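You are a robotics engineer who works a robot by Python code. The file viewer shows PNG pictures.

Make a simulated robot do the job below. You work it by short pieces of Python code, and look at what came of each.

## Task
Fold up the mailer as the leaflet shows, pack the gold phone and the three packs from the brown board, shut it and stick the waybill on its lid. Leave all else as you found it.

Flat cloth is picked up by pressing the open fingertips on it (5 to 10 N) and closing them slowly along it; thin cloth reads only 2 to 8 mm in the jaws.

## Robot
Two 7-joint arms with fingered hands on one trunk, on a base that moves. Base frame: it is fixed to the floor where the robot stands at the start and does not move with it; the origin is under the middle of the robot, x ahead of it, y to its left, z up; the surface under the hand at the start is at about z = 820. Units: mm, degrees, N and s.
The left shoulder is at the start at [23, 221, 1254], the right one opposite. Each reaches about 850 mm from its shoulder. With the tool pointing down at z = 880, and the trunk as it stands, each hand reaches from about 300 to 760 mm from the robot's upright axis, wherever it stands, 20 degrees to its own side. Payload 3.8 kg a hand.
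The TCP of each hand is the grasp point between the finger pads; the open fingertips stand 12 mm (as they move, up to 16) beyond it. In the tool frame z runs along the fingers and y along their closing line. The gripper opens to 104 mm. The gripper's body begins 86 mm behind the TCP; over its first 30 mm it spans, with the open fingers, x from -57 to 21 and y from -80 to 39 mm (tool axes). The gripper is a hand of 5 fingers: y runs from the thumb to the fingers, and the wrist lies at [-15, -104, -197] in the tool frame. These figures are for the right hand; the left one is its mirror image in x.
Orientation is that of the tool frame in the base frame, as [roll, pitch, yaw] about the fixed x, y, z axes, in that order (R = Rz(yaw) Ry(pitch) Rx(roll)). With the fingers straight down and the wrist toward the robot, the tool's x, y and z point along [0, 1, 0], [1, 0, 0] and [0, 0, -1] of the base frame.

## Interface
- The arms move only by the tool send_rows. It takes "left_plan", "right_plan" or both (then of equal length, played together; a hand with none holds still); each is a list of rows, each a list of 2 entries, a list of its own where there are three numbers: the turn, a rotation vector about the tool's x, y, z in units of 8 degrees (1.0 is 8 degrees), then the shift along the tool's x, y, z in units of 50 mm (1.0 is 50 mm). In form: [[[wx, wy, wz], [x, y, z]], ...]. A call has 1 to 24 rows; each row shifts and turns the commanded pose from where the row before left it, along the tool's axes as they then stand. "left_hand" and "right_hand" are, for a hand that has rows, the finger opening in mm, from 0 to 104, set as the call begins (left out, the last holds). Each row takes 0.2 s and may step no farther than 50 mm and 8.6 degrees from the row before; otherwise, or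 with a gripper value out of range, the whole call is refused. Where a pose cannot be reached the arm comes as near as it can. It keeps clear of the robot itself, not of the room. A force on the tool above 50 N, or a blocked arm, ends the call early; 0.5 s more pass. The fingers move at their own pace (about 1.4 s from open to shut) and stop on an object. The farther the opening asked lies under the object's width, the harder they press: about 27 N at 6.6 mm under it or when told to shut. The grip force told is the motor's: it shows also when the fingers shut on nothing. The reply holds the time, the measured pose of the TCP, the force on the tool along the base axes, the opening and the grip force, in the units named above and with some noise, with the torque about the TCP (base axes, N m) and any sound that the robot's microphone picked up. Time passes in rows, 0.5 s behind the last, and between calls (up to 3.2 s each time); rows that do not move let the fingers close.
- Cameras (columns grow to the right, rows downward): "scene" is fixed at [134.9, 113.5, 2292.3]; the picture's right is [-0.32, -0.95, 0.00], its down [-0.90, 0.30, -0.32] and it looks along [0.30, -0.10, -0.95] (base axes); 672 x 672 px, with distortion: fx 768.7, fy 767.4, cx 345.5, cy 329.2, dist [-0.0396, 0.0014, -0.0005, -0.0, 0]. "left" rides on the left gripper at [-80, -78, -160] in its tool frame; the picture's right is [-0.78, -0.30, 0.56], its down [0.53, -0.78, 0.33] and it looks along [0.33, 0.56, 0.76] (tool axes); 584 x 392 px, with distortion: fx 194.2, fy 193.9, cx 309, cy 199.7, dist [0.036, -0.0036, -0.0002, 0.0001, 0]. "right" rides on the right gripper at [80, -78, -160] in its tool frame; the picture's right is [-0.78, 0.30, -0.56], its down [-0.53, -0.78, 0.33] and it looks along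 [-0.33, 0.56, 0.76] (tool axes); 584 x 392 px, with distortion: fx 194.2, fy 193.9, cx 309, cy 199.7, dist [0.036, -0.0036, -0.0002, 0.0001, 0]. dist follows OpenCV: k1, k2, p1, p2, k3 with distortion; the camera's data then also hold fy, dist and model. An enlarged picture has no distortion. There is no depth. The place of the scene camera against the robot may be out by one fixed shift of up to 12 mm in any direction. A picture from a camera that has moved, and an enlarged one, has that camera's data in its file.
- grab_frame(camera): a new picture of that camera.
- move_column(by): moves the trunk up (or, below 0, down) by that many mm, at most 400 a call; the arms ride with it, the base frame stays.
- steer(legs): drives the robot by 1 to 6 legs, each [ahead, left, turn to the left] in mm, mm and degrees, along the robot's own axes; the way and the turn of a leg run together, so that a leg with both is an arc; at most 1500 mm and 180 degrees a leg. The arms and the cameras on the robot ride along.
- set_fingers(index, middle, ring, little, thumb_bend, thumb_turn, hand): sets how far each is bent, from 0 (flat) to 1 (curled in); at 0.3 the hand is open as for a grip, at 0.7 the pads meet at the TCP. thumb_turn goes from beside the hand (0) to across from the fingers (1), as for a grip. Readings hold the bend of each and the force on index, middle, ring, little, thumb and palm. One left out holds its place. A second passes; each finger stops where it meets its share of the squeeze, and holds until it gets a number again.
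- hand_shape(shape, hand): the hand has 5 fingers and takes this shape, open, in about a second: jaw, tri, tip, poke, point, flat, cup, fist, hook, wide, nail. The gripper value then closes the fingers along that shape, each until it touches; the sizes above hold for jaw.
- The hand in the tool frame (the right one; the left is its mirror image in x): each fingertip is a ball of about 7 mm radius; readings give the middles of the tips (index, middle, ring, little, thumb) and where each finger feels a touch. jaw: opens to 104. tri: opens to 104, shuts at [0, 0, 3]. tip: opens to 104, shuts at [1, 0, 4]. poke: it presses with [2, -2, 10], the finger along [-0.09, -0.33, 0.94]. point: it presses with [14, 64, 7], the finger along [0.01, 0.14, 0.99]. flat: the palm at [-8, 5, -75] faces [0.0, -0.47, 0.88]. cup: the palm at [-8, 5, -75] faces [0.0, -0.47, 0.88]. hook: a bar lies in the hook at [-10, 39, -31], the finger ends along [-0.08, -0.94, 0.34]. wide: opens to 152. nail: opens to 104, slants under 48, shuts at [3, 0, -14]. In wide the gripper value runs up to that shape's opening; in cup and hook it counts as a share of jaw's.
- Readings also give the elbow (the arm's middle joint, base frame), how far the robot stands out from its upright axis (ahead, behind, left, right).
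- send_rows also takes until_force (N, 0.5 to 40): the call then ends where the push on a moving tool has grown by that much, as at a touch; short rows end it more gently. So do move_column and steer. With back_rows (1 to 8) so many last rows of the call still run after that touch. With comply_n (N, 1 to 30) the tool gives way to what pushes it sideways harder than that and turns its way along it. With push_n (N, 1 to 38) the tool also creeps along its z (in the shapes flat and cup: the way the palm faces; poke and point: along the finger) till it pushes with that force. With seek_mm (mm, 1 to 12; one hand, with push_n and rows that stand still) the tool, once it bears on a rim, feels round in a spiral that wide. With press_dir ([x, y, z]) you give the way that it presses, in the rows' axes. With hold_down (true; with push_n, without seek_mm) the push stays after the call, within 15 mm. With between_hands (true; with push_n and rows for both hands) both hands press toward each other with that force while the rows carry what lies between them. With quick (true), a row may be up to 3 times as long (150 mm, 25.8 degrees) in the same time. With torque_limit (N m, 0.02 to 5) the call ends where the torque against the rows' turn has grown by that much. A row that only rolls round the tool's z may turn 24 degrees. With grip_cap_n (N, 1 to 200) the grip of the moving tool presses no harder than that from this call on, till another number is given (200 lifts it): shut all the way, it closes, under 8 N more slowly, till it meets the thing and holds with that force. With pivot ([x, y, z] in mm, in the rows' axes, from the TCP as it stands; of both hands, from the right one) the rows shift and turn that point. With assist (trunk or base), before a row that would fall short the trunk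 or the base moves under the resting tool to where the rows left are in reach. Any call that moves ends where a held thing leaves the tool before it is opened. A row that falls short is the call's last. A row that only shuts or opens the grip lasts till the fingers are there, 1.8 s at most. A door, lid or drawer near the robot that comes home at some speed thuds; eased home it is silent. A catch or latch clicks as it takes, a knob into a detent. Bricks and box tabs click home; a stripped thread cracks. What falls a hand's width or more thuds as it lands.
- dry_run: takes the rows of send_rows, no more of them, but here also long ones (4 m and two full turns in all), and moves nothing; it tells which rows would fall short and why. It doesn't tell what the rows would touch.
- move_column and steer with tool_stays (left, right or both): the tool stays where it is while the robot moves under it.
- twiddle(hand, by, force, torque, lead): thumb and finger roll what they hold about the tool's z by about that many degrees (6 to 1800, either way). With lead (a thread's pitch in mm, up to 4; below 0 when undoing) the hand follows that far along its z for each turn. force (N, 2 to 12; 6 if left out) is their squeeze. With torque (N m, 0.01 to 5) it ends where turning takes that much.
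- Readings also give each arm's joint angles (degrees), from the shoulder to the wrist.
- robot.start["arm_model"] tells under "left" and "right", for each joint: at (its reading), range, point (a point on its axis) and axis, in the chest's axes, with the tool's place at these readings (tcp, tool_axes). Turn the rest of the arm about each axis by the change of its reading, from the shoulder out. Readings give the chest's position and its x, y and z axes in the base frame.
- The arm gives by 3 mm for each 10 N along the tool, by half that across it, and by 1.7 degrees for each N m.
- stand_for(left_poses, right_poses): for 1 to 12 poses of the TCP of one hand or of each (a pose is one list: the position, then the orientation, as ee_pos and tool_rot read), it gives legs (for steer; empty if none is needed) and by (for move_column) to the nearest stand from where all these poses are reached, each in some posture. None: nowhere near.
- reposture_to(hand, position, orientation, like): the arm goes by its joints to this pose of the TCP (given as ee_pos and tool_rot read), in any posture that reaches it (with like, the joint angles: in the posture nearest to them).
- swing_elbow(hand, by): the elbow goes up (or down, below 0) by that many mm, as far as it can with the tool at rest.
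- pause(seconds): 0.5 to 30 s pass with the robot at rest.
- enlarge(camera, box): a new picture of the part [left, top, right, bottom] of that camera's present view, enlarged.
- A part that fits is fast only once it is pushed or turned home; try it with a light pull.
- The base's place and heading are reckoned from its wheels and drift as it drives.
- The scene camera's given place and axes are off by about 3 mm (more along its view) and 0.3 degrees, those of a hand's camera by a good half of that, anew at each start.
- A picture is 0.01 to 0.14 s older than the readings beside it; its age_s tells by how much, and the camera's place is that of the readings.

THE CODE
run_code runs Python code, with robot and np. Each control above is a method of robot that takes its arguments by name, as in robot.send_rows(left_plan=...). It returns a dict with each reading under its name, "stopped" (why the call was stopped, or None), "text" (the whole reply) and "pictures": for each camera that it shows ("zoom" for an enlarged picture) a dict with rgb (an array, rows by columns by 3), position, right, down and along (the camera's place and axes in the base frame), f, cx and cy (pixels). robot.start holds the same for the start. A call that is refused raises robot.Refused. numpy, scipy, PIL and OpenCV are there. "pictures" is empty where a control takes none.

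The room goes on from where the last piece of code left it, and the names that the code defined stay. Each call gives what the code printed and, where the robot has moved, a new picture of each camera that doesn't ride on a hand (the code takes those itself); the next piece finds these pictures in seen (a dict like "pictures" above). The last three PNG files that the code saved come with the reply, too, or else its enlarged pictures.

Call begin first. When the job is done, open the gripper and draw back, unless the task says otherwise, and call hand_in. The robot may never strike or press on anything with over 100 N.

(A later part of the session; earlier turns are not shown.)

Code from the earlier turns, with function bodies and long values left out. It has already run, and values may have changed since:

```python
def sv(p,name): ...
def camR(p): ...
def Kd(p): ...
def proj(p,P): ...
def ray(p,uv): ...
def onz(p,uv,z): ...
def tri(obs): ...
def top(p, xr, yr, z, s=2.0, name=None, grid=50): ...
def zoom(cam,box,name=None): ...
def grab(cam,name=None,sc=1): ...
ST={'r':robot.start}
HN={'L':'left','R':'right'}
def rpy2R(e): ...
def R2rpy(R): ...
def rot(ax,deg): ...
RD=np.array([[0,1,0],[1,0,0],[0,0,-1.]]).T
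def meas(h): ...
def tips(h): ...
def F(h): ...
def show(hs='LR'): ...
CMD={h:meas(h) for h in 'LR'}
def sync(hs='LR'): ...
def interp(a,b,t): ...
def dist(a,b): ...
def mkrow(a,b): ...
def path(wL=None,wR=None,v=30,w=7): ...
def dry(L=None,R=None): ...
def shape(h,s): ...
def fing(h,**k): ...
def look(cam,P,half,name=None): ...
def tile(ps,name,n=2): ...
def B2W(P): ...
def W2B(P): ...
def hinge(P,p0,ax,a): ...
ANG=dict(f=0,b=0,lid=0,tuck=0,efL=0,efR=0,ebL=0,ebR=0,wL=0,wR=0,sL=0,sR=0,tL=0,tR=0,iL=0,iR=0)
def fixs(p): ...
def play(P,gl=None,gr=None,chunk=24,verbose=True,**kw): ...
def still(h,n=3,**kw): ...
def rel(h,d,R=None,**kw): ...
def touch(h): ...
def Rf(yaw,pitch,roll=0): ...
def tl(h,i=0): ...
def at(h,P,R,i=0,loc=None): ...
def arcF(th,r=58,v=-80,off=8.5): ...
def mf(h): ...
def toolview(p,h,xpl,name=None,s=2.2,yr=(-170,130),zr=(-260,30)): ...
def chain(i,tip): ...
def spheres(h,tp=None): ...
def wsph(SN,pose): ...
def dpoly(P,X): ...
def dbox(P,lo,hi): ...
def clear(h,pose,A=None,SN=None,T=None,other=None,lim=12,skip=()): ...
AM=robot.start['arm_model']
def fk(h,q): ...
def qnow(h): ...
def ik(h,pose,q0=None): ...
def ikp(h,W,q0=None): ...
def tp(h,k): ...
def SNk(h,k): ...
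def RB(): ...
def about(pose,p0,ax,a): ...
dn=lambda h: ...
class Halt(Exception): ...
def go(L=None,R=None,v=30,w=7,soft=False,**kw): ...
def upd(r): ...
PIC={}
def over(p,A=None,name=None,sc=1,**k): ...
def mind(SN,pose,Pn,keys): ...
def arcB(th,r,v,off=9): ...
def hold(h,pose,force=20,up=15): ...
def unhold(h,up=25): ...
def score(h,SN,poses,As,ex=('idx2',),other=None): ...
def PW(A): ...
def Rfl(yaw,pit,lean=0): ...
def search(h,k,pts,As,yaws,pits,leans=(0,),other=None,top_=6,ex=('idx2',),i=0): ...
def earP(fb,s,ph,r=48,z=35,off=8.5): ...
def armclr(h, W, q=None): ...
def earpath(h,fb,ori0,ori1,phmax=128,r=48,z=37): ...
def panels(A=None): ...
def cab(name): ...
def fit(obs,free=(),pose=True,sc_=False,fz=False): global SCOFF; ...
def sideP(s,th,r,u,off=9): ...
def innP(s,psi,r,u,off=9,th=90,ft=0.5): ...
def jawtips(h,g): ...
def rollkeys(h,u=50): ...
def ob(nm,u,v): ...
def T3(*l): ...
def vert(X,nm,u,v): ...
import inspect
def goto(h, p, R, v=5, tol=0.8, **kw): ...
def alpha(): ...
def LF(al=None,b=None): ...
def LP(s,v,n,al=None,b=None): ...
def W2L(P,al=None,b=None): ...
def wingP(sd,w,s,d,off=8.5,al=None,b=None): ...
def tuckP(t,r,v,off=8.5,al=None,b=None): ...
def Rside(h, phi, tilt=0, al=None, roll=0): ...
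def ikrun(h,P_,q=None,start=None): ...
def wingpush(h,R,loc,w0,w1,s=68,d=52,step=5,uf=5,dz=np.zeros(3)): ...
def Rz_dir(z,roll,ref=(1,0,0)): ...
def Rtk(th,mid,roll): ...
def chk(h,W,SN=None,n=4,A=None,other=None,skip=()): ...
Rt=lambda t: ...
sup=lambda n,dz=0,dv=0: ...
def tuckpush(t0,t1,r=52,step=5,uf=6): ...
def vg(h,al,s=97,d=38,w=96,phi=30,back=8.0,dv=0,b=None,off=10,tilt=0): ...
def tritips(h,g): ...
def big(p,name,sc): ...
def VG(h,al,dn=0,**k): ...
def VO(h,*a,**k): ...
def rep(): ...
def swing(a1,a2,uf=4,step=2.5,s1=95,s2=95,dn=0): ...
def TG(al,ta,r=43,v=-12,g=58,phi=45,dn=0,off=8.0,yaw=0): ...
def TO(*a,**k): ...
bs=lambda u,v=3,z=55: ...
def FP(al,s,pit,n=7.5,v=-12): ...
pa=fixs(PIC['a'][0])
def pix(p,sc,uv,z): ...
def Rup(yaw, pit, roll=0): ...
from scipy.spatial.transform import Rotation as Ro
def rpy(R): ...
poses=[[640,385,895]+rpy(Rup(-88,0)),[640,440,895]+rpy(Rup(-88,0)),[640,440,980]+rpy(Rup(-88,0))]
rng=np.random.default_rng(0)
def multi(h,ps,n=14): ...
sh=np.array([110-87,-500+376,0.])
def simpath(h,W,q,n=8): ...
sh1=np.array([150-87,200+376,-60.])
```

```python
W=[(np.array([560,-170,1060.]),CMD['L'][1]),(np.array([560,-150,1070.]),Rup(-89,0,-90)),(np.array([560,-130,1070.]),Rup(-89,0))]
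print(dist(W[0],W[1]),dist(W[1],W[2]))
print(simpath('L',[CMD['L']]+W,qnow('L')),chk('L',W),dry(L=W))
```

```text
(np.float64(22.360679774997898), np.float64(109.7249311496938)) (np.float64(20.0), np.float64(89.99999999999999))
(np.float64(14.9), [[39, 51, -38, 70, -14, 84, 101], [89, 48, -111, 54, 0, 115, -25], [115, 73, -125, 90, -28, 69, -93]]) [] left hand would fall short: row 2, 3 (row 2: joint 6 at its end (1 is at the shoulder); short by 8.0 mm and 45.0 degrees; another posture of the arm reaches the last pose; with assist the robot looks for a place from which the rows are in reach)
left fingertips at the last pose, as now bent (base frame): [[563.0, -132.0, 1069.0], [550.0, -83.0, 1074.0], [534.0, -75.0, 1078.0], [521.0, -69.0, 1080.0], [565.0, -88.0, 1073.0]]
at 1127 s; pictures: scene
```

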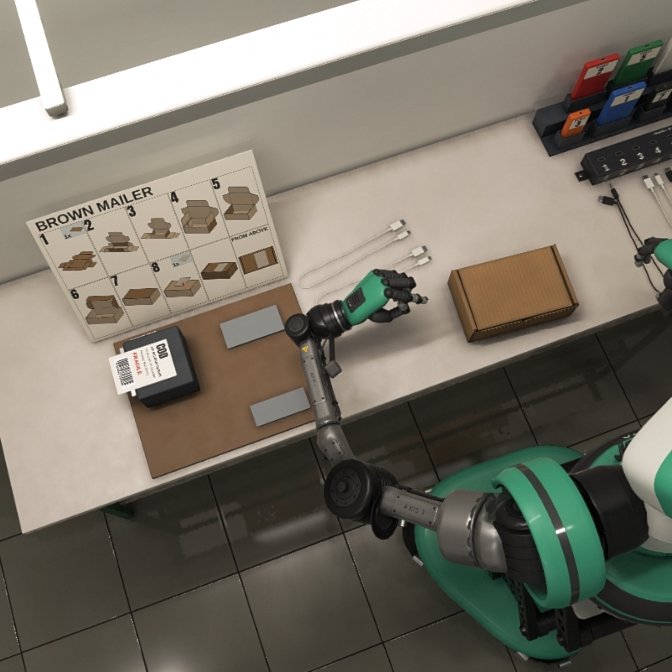

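```python
W=[(np.array([580,-170,1070.]),CMD['L'][1]),(np.array([600,-130,1080.]),Rup(-50,0,-150)),(np.array([600,-120,1080.]),Rup(-45,0,-90)),(np.array([590,-120,1075.]),Rup(-60,0,-40)),(np.array([560,-130,1070.]),Rup(-89,0))]
s_=simpath('L',[CMD['L']]+W,qnow('L')); c_=chk('L',W); d_=dry(L=W); print(s_,c_,d_)
if s_[0]<1 and not c_ and 'every row' in d_:
    go(L=W,v=30,w=8); shape('L','tri'); still('L',5,gl=40); show()
```

```text
(np.float64(0.0), [[44, 48, -39, 65, -16, 85, 103], [17, 45, -12, 79, -10, 74, 41], [23, 53, -11, 83, -37, 81, 7], [30, 58, -14, 88, -59, 88, -26], [31, 56, -13, 90, -69, 94, -72]]) [] every row is in reach
left fingertips at the last pose, as now bent (base frame): [[563.0, -132.0, 1069.0], [550.0, -83.0, 1074.0], [533.0, -75.0, 1078.0], [521.0, -69.0, 1080.0], [565.0, -88.0, 1074.0]]
L p [ 559.8 -129.6 1070.7] rpy [ -90.4    0.  -178.9] F [0.2 0.6 0. ] gap 40.8 ff [0.0, 0.0, 0.1, 0.0, 0.1, 0.0] q [31, 57, -14, 90, -68, 93, -72]
R p [ 470.2 -600.3  999.6] rpy [179.9   0.   89.9] F [ 1.2 -0.1 -0.7] gap 58.3 ff [0.1, 0.0, 0.0, 0.0, 0.0, 0.0] q [7, 54, -7, 144, 37, -92, 44]
at 1138 s; pictures: scene
```

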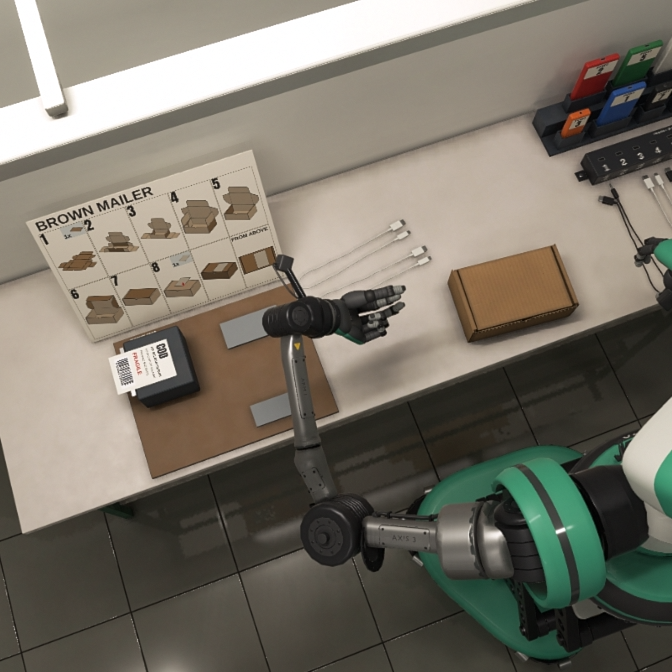

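```python
r=upd(robot.steer(legs=[[0,560,0],[55,0,0]])); print(r['stopped'],ST['r']['robot x, y, heading']); sync(); show()
big(grab('left'),'l',2)
```

```text
None [149.8, 190.9, -0.1]
L p [ 619.7  436.6 1071. ] rpy [ -90.3    0.  -179. ] F [0.1 0.5 0.8] gap 40.8 ff [0.0, 0.0, 0.0, 0.0, 0.0, 0.1] q [31, 57, -14, 90, -68, 93, -72]
R p [ 530.4  -32.9 1000.2] rpy [-179.9    0.2   89.7] F [-0.1  0.  -0.9] gap 58.3 ff [0.0, 0.0, 0.0, 0.1, 0.0, 0.0] q [8, 54, -8, 144, 37, -92, 44]
at 1143 s; pictures: scene, l.png
```

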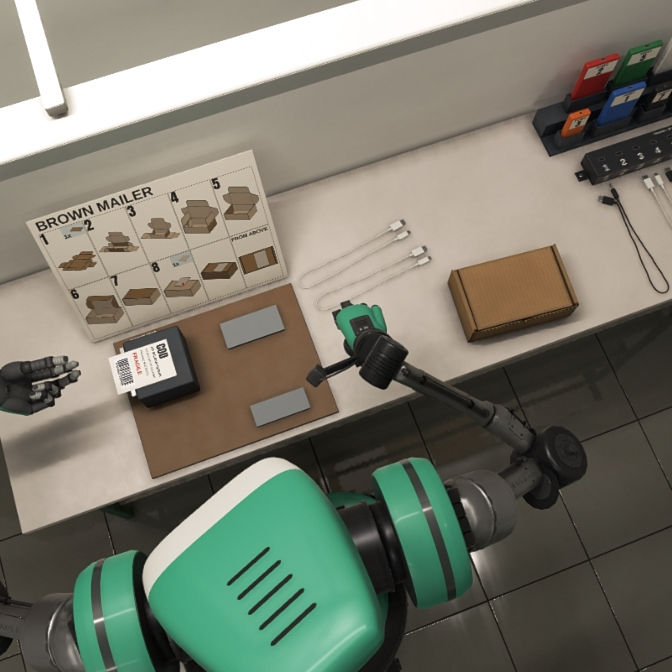

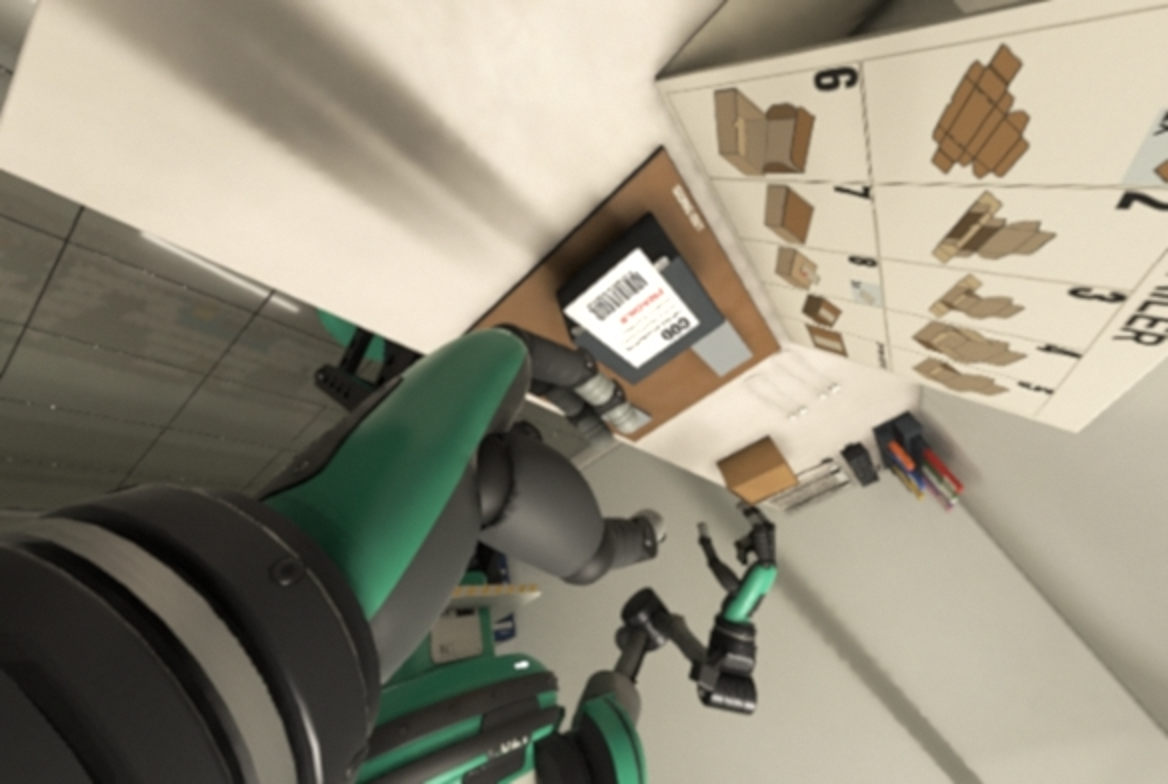

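```python
upd(robot.move_column(by=-60)); sync()
go(R=(CMD['R'][0]+[0,0,40],CMD['R'][1]),v=20)
Rk=Rup(-89,0)
go(L=(np.array([625,440,990.]),Rk),v=20); still('L',3)
big(look('left',[634,350,897],90),'l1',2)
W=[(np.array([634,450,905.]),Rk)]; print(chk('L',W),dry(L=W),armclr('L',W))
go(L=W,v=12,until_force=3); still('L',3); show('L')
big(look('left',[634,370,897],90),'l2',2)
```

```text
>> right hand out of reach, approached as far as the arm can: row 2 (row 2: joint 4 at its end (1 is at the shoulder); short by 20.0 mm and 0.0 degrees)
  !! off {'R': array([19.6,  0.1])}
L p [ 619.8  437.  1011.8] rpy [ -90.2   -0.1 -179.1] F [0.4 0.2 0. ] gap 40.8 ff [0.0, 0.1, 0.0, 0.0, 0.1, 0.1] q [32, 63, -16, 94, -62, 88, -72]
R p [535.2 -33.4 940.5] rpy [-176.8    0.1   89.7] F [-0.7  0.8  0.3] gap 58.3 ff [0.0, 0.0, 0.1, 0.0, 0.0, 0.0] q [12, 52, -7, 144, 39, -97, 43]
Traceback (most recent call last):
  File "code178", line 2, in <module>
    go(R=(CMD['R'][0]+[0,0,40],CMD['R'][1]),v=20)
    ~~^^^^^^^^^^^^^^^^^^^^^^^^^^^^^^^^^^^^^^^^^^^
  File "code30", line 9, in go
    show(); raise Halt('move halted')
            ^^^^^^^^^^^^^^^^^^^^^^^^^
Halt: move halted
at 1145 s; pictures: scene
```

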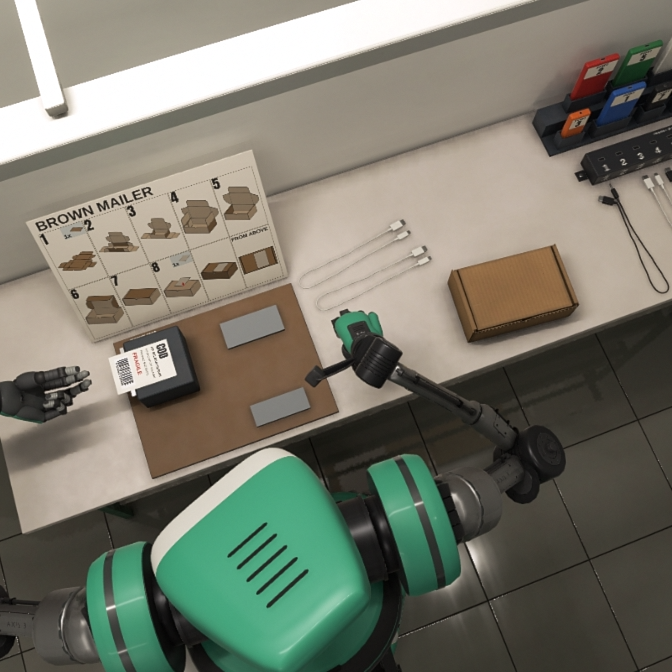

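```python
sync()
go(R=(np.array([620,-80,980.]),RD),v=20)
Rk=Rup(-89,0)
go(L=(np.array([625,440,990.]),Rk),v=20); still('L',3)
big(look('left',[634,350,897],90),'l1',2)
W=[(np.array([634,450,905.]),Rk)]; c_=chk('L',W); d_=dry(L=W); print(c_,d_,armclr('L',W))
if not c_ and 'every row' in d_:
    go(L=W,v=12,until_force=3); still('L',3); show('L')
    big(look('left',[634,370,897],90),'l2',2)
```

```text
[] every row is in reach
left fingertips at the last pose, as now bent (base frame): [[644.0, 446.0, 877.0], [626.0, 446.0, 877.0], [609.0, 505.0, 911.0], [597.0, 512.0, 913.0], [635.0, 447.0, 932.0]] [151]
L p [634.3 450.2 902.9] rpy [ -90.2   -0.1 -179. ] F [-0.4  0.9 -0.1] gap 40.8 ff [0.1, 0.0, 0.1, 0.1, 0.0, 0.0] q [29, 56, -21, 82, -69, 85, -86]
at 1153 s; pictures: scene, l1.png, l2.png
```

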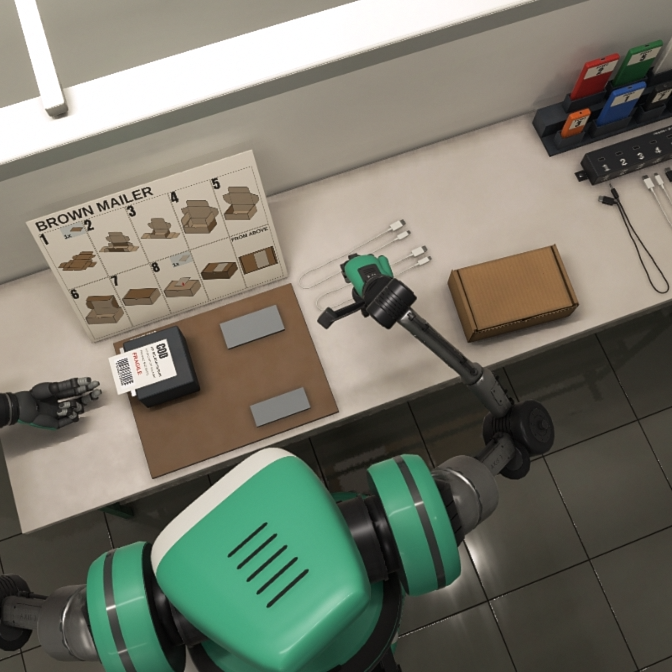

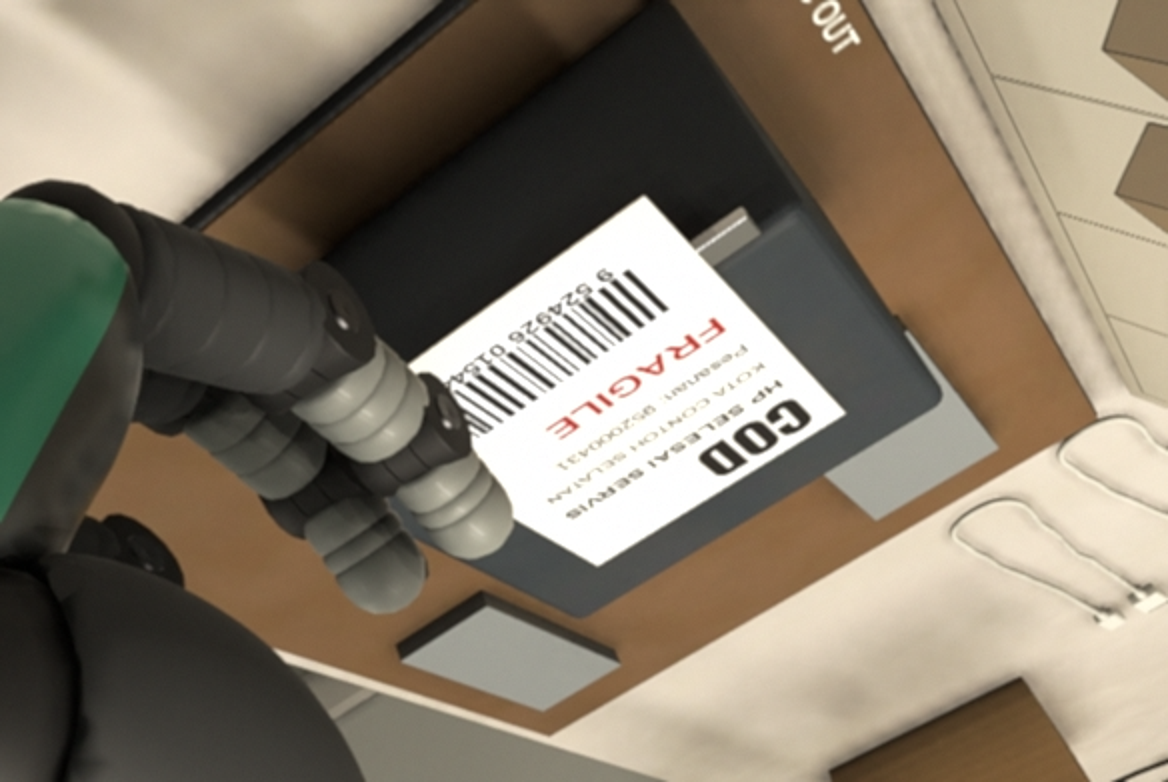

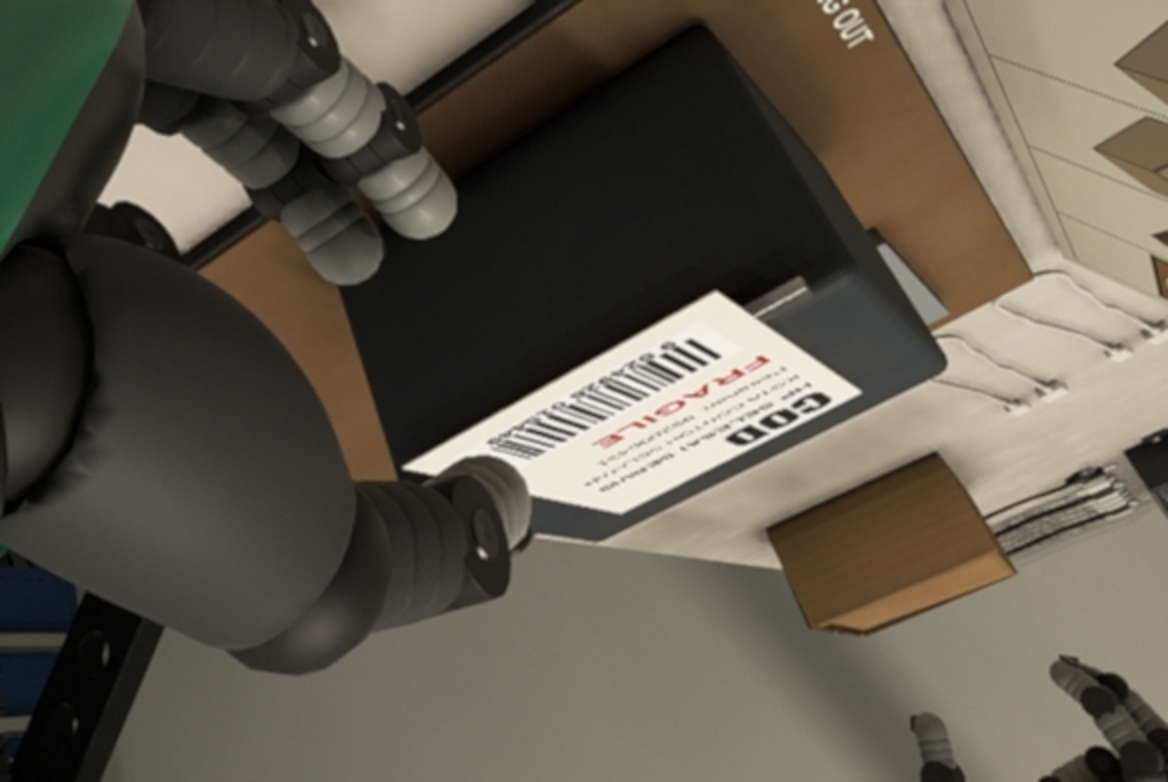

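```python
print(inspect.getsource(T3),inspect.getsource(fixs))
print('near +x',T3(('l1',644,195),('l2',717,290)))
print('far +x',T3(('l1',846,412),('l2',862,392)))
print('far -x',T3(('l1',598,567),('l2',622,514)))
print('bar',T3(('l1',744,213),('l2',802,280)))
print('with scene',T3(('l1',644,195),('l2',717,290),('a',114,403)),T3(('l1',846,412),('l2',862,392),('a',598,244)),T3(('l1',598,567),('l2',622,514),('a',687,546)),T3(('l2',402,468),('a',194,709)))
big(zoom('scene',[40,320,200,480]),'s',1.5)
print(tips('L').round(1))
```

```text
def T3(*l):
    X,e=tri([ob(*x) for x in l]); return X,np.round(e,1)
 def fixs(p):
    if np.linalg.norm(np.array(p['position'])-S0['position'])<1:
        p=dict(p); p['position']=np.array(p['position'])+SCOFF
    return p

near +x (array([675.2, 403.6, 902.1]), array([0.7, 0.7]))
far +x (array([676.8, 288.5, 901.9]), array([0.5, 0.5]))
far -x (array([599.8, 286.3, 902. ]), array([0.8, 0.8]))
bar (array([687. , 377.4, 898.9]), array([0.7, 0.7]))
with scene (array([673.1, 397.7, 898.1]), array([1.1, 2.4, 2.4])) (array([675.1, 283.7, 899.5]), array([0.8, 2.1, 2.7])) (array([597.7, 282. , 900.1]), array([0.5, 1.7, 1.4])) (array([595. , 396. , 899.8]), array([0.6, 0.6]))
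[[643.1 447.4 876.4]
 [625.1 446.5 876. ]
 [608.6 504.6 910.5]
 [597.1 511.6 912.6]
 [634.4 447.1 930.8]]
at 1153 s; pictures: s.png
```

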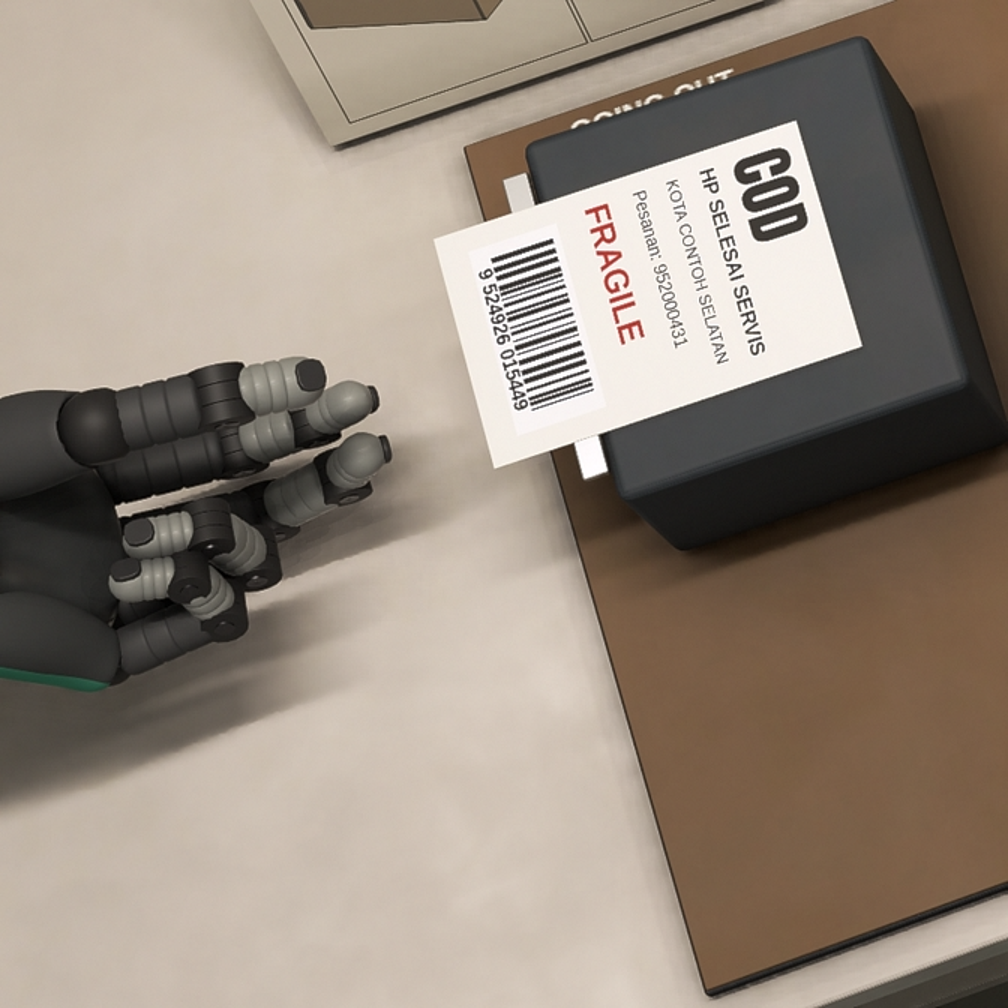

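```python
def avgt(h,n=6):
    T=[]
    for i in range(n):
        still(h,1); T.append(ST['r'][HN[h]+'_fingertips'])
    return np.mean(T,0).round(1)
still('L',6,gl=8,grip_cap_n=10); print(avgt('L',3)[[0,1,4]],ST['r']['left_finger_gap'])
still('L',6,gl=0); print(avgt('L',4)[[0,1,4]],ST['r']['left_finger_gap'],ST['r']['left_finger forces'])
big(look('left',meas('L')[0],50),'l',2)
still('L',5,gl=24); print(avgt('L',2)[[0,1,4]])
```

```text
[[ -8.   11.3   4.7]
 [  9.5  11.7   3.8]
 [ -0.3 -11.8   3.1]] 6.6
[[-9.5  2.8  4.4]
 [ 9.3  4.2  2.8]
 [ 0.1 -2.6  2.2]] 0.0 [0.0, 0.0, 0.1, 0.0, 0.0, 0.0]
[[ -9.   18.7   4.3]
 [  9.1  19.1   3.3]
 [  0.1 -19.8   2.9]]
at 1162 s; pictures: scene, l.png
```

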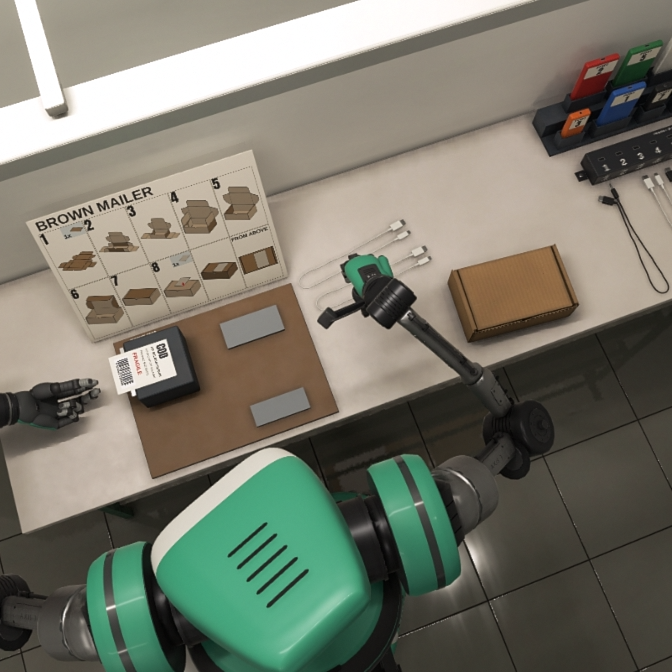

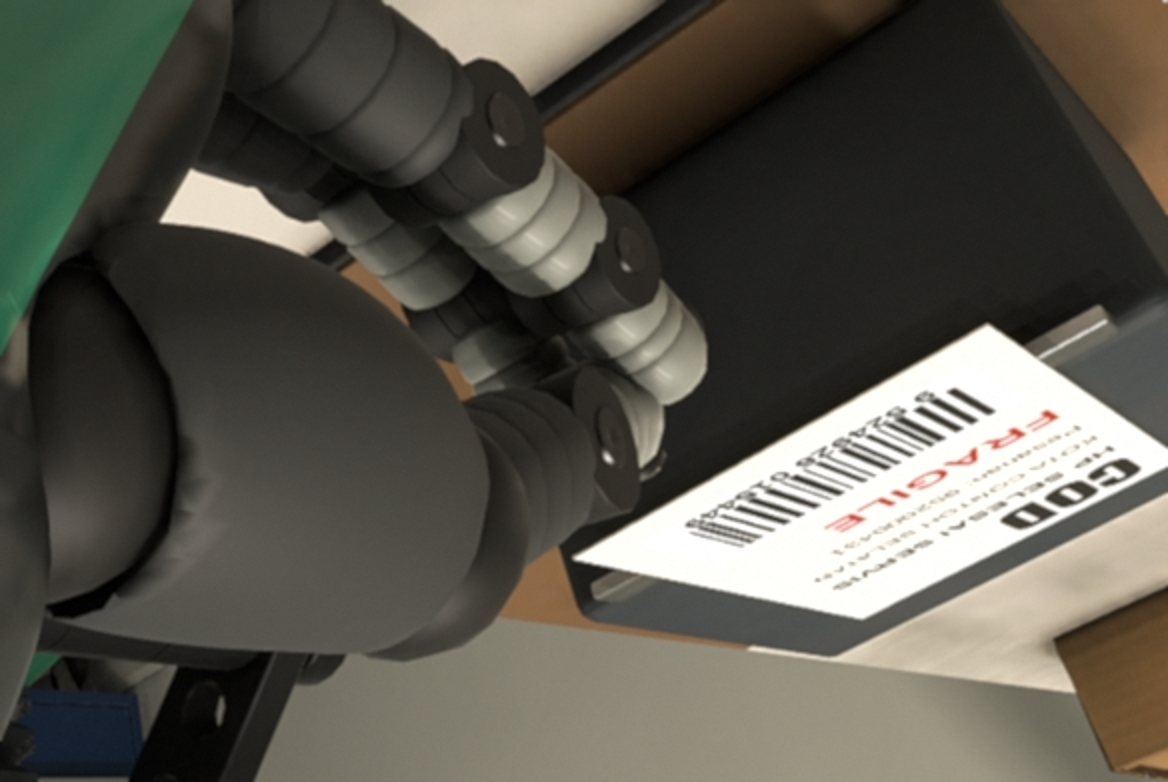

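```python
goto('L',[636.8,425,901],Rk,v=8); show('L')
go(L=(CMD['L'][0]+[0.5,-29.5,0],Rk),v=4,until_force=2.5); still('L',2); show('L'); print(tips('L')[[0,1,4]].round(1),touch('L'))
big(look('left',[637,380,900],70),'l',2)
big(zoom('scene',[60,320,200,460]),'s',1.2)
```

```text
L p [638.  425.  901.3] rpy [ -90.2   -0.1 -179. ] F [-0.2 -0.4 -0.3] gap 26.2 ff [0.0, 0.0, 0.0, 0.0, 0.0, 0.0] q [30, 55, -23, 84, -70, 83, -83]
L p [636.4 395.3 901.8] rpy [ -90.2   -0.1 -179. ] F [0.8 0.9 0. ] gap 26.2 ff [0.0, 0.0, 0.0, 0.0, 0.0, 0.1] q [30, 54, -24, 88, -72, 81, -80]
[[645.4 391.2 883.1]
 [627.3 391.9 882.7]
 [636.4 392.3 921.6]] None
at 1167 s; pictures: scene, l.png, s.png
```

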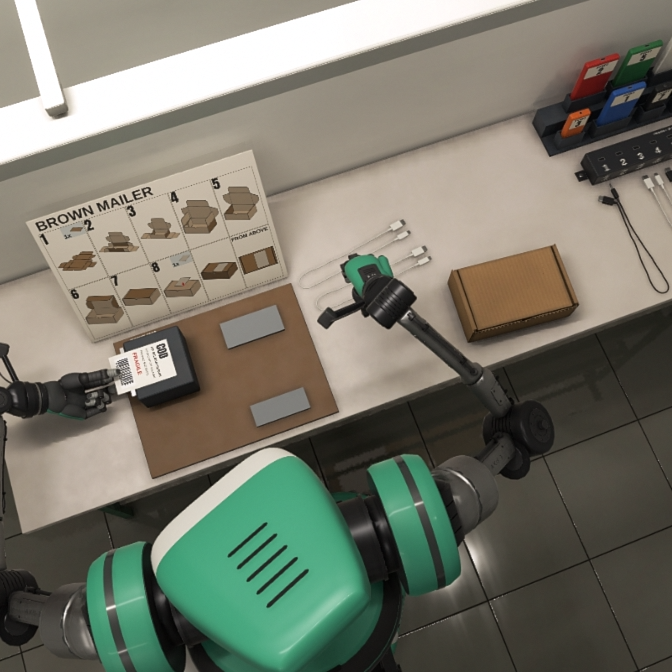

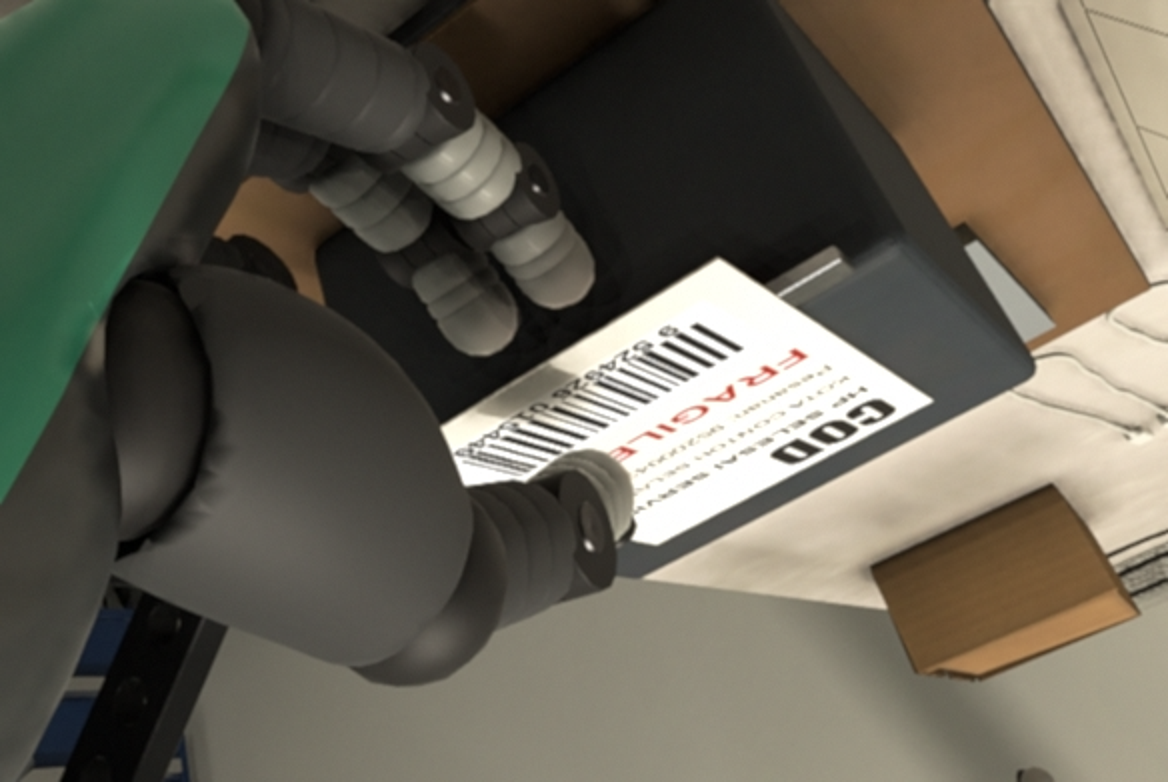

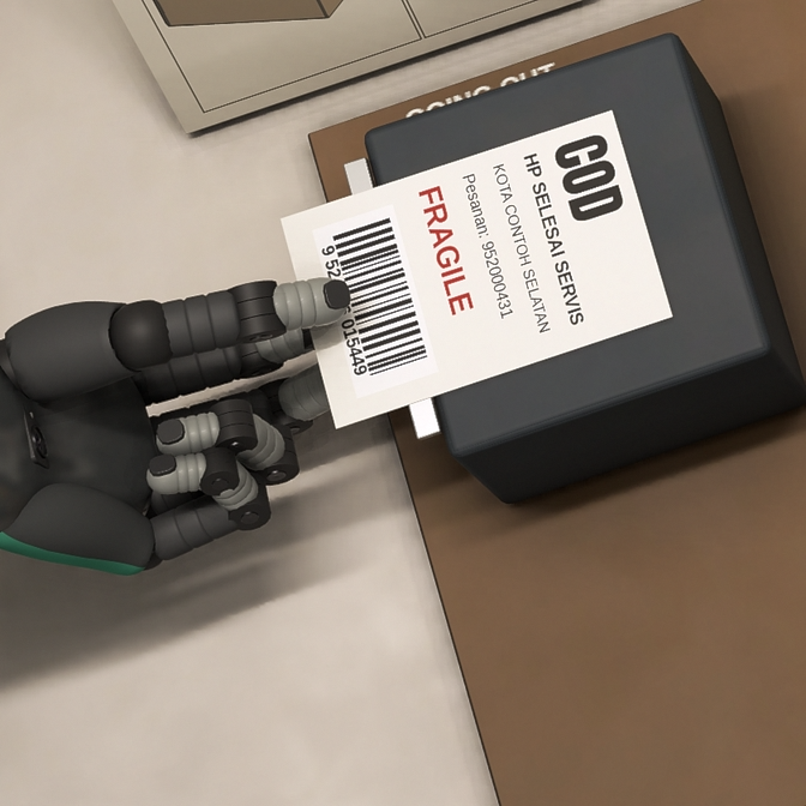

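```python
still('L',5,gl=8); still('L',8,gl=0,grip_cap_n=8); show('L'); print(mf('L'),avgt('L',2)[[0,1,4]],touch('L'))
big(look('left',[637,370,900],70),'l',2)
```

```text
L p [636.7 394.9 901.8] rpy [ -90.3   -0.2 -179.1] F [-0.5 -1.6  1.3] gap 0.1 ff [3.6, 2.0, 0.1, 0.0, 6.5, 0.0] q [30, 53, -24, 88, -72, 81, -80]
[ 0.2 -0.7  0.3] [[-8.5  4.5  3.9]
 [ 9.2  3.8  3.1]
 [ 0.  -7.8  1.6]] [[-9.7, -1.3, 3.2], [9.0, -0.8, 3.3], None, None, [-0.4, -2.6, 2.5]]
at 1172 s; pictures: scene, l.png
```

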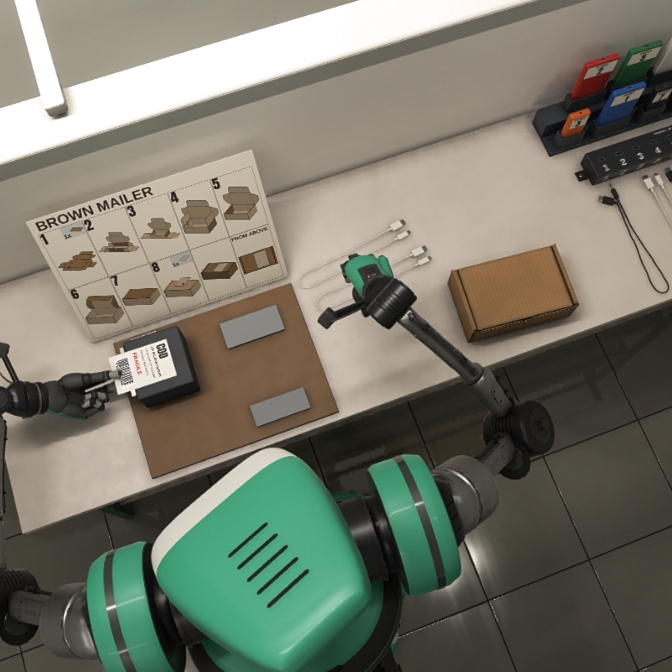

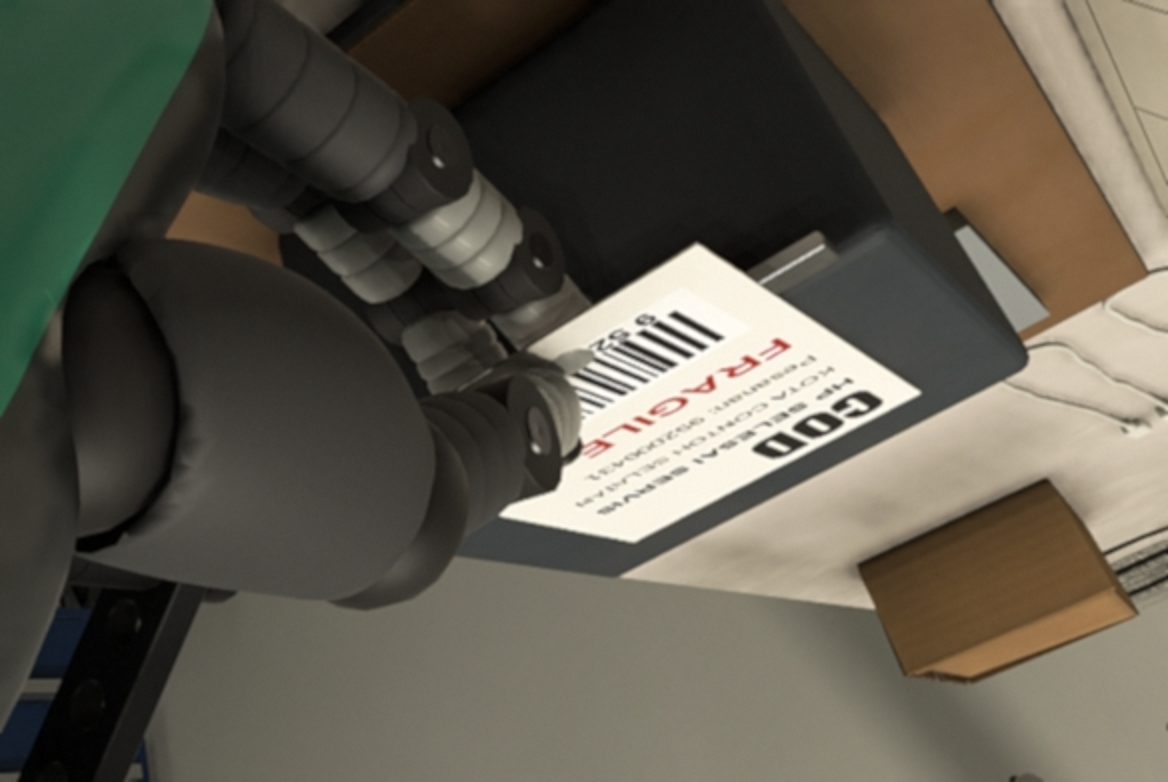

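```python
for d in ([0,0,5],[0,-1,7],[0,-1,8]):
    r=rel('L',d,v=2,until_force=3,soft=True); still('L',2); print(mf('L'),ST['r']['left_finger forces'],touch('L'))
big(look('left',[637,360,910],80),'l',2)
big(zoom('scene',[60,320,200,460]),'s',1.2)
```

```text
[-0.  -0.1  0.2] [3.4, 2.6, 0.1, 0.0, 6.0, 0.0] [[-8.3, -1.2, 3.3], [9.2, -0.1, 2.5], None, None, [-1.2, -1.5, 3.5]]
[0.6 0.2 0.3] [3.3, 2.6, 0.1, 0.0, 5.9, 0.0] [[-8.5, -1.6, 3.0], [9.2, -0.7, 2.6], None, None, [0.4, -0.7, 4.1]]
[-0.1  0.1  0. ] [3.4, 2.6, 0.0, 0.0, 6.0, 0.0] [[-7.6, -1.7, 2.9], [8.3, 0.1, 2.5], None, None, [0.2, -0.9, 2.6]]
at 1177 s; pictures: scene, l.png, s.png
```

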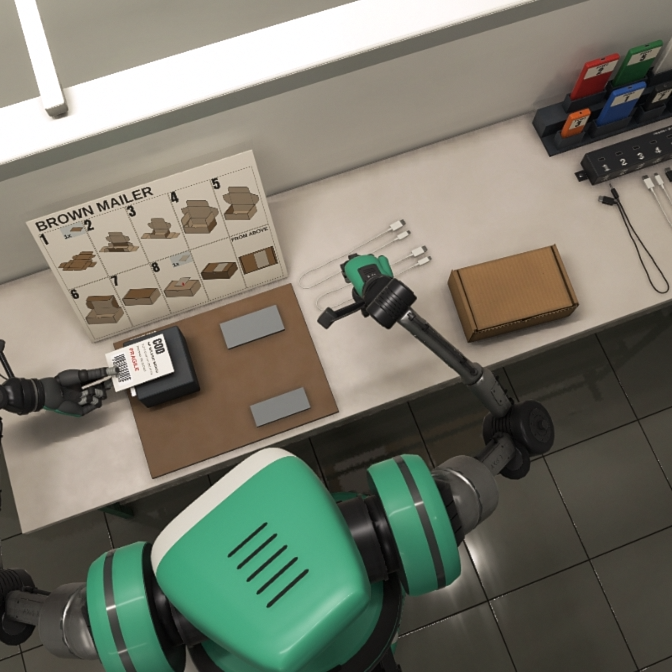

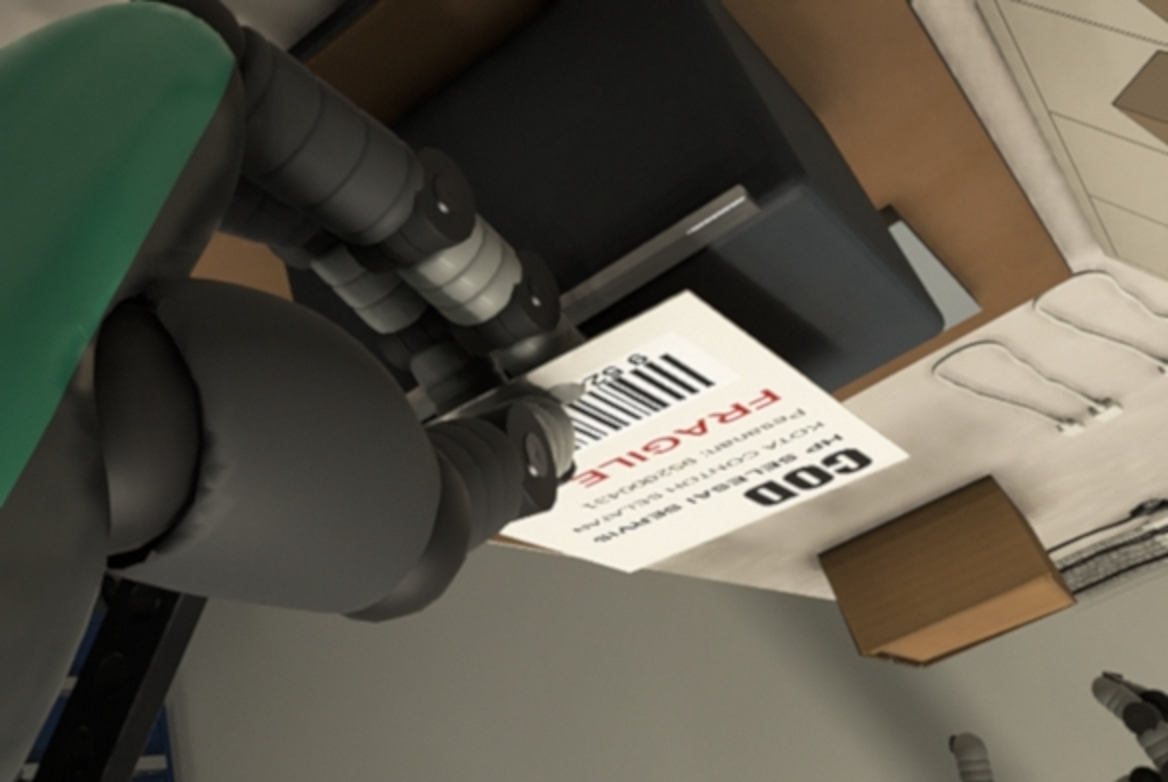

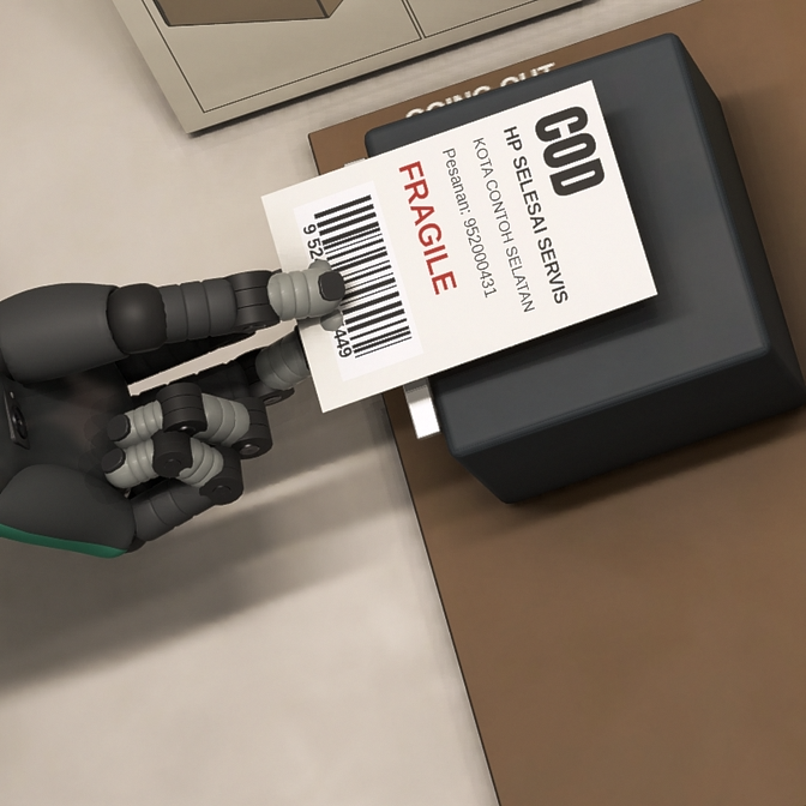

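```python
rel('L',[0,5,50],v=10); rel('L',[-20,0,20],v=10)
r=upd(robot.move_column(by=100)); sync(); print(r['stopped'])
r=upd(robot.steer(legs=[[-52,0,0],[0,-570,0]])); print(r['stopped'],ST['r']['robot x, y, heading']); sync(); show()
big(look('left',meas('L')[0]+meas('L')[1]@[0,0,45],75),'l',2)
W=[(np.array([560,-230,1060.]),Rup(-45,8)),(B2W([5,0,190]),Rup(-3,10))]
print(simpath('L',[CMD['L']]+W+[(B2W([20,0,110]),Rup(-3,20))],qnow('L')),chk('L',W),dry(L=W+[(B2W([20,0,110]),Rup(-3,20))]))
```

```text
None
None [93.7, -377.7, -0.4]
L p [ 561.9 -176.  1092. ] rpy [ -90.1    0.  -179.1] F [ 0.  -0.2 -0.4] gap 0.1 ff [3.5, 2.7, 0.0, 0.1, 6.2, 0.0] q [33, 59, -25, 93, -66, 84, -71]
R p [ 562.2 -654.2 1078.1] rpy [-179.7    0.    89.7] F [-0.2 -0.5  0.4] gap 58.3 ff [0.0, 0.1, 0.1, 0.0, 0.0, 0.0] q [27, 49, -12, 122, 43, -93, 31]
(np.float64(0.0), [[19, 69, -27, 129, -113, 51, 2], [85, 22, -108, 126, -149, 91, 109], [79, 21, -110, 115, -145, 80, 104]]) [] every row is in reach
left fingertips at the last pose, as now bent (base frame): [[519.0, -380.0, 928.0], [518.0, -397.0, 926.0], [455.0, -410.0, 958.0], [450.0, -422.0, 962.0], [521.0, -389.0, 938.0]]
at 1186 s; pictures: scene, l.png
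```

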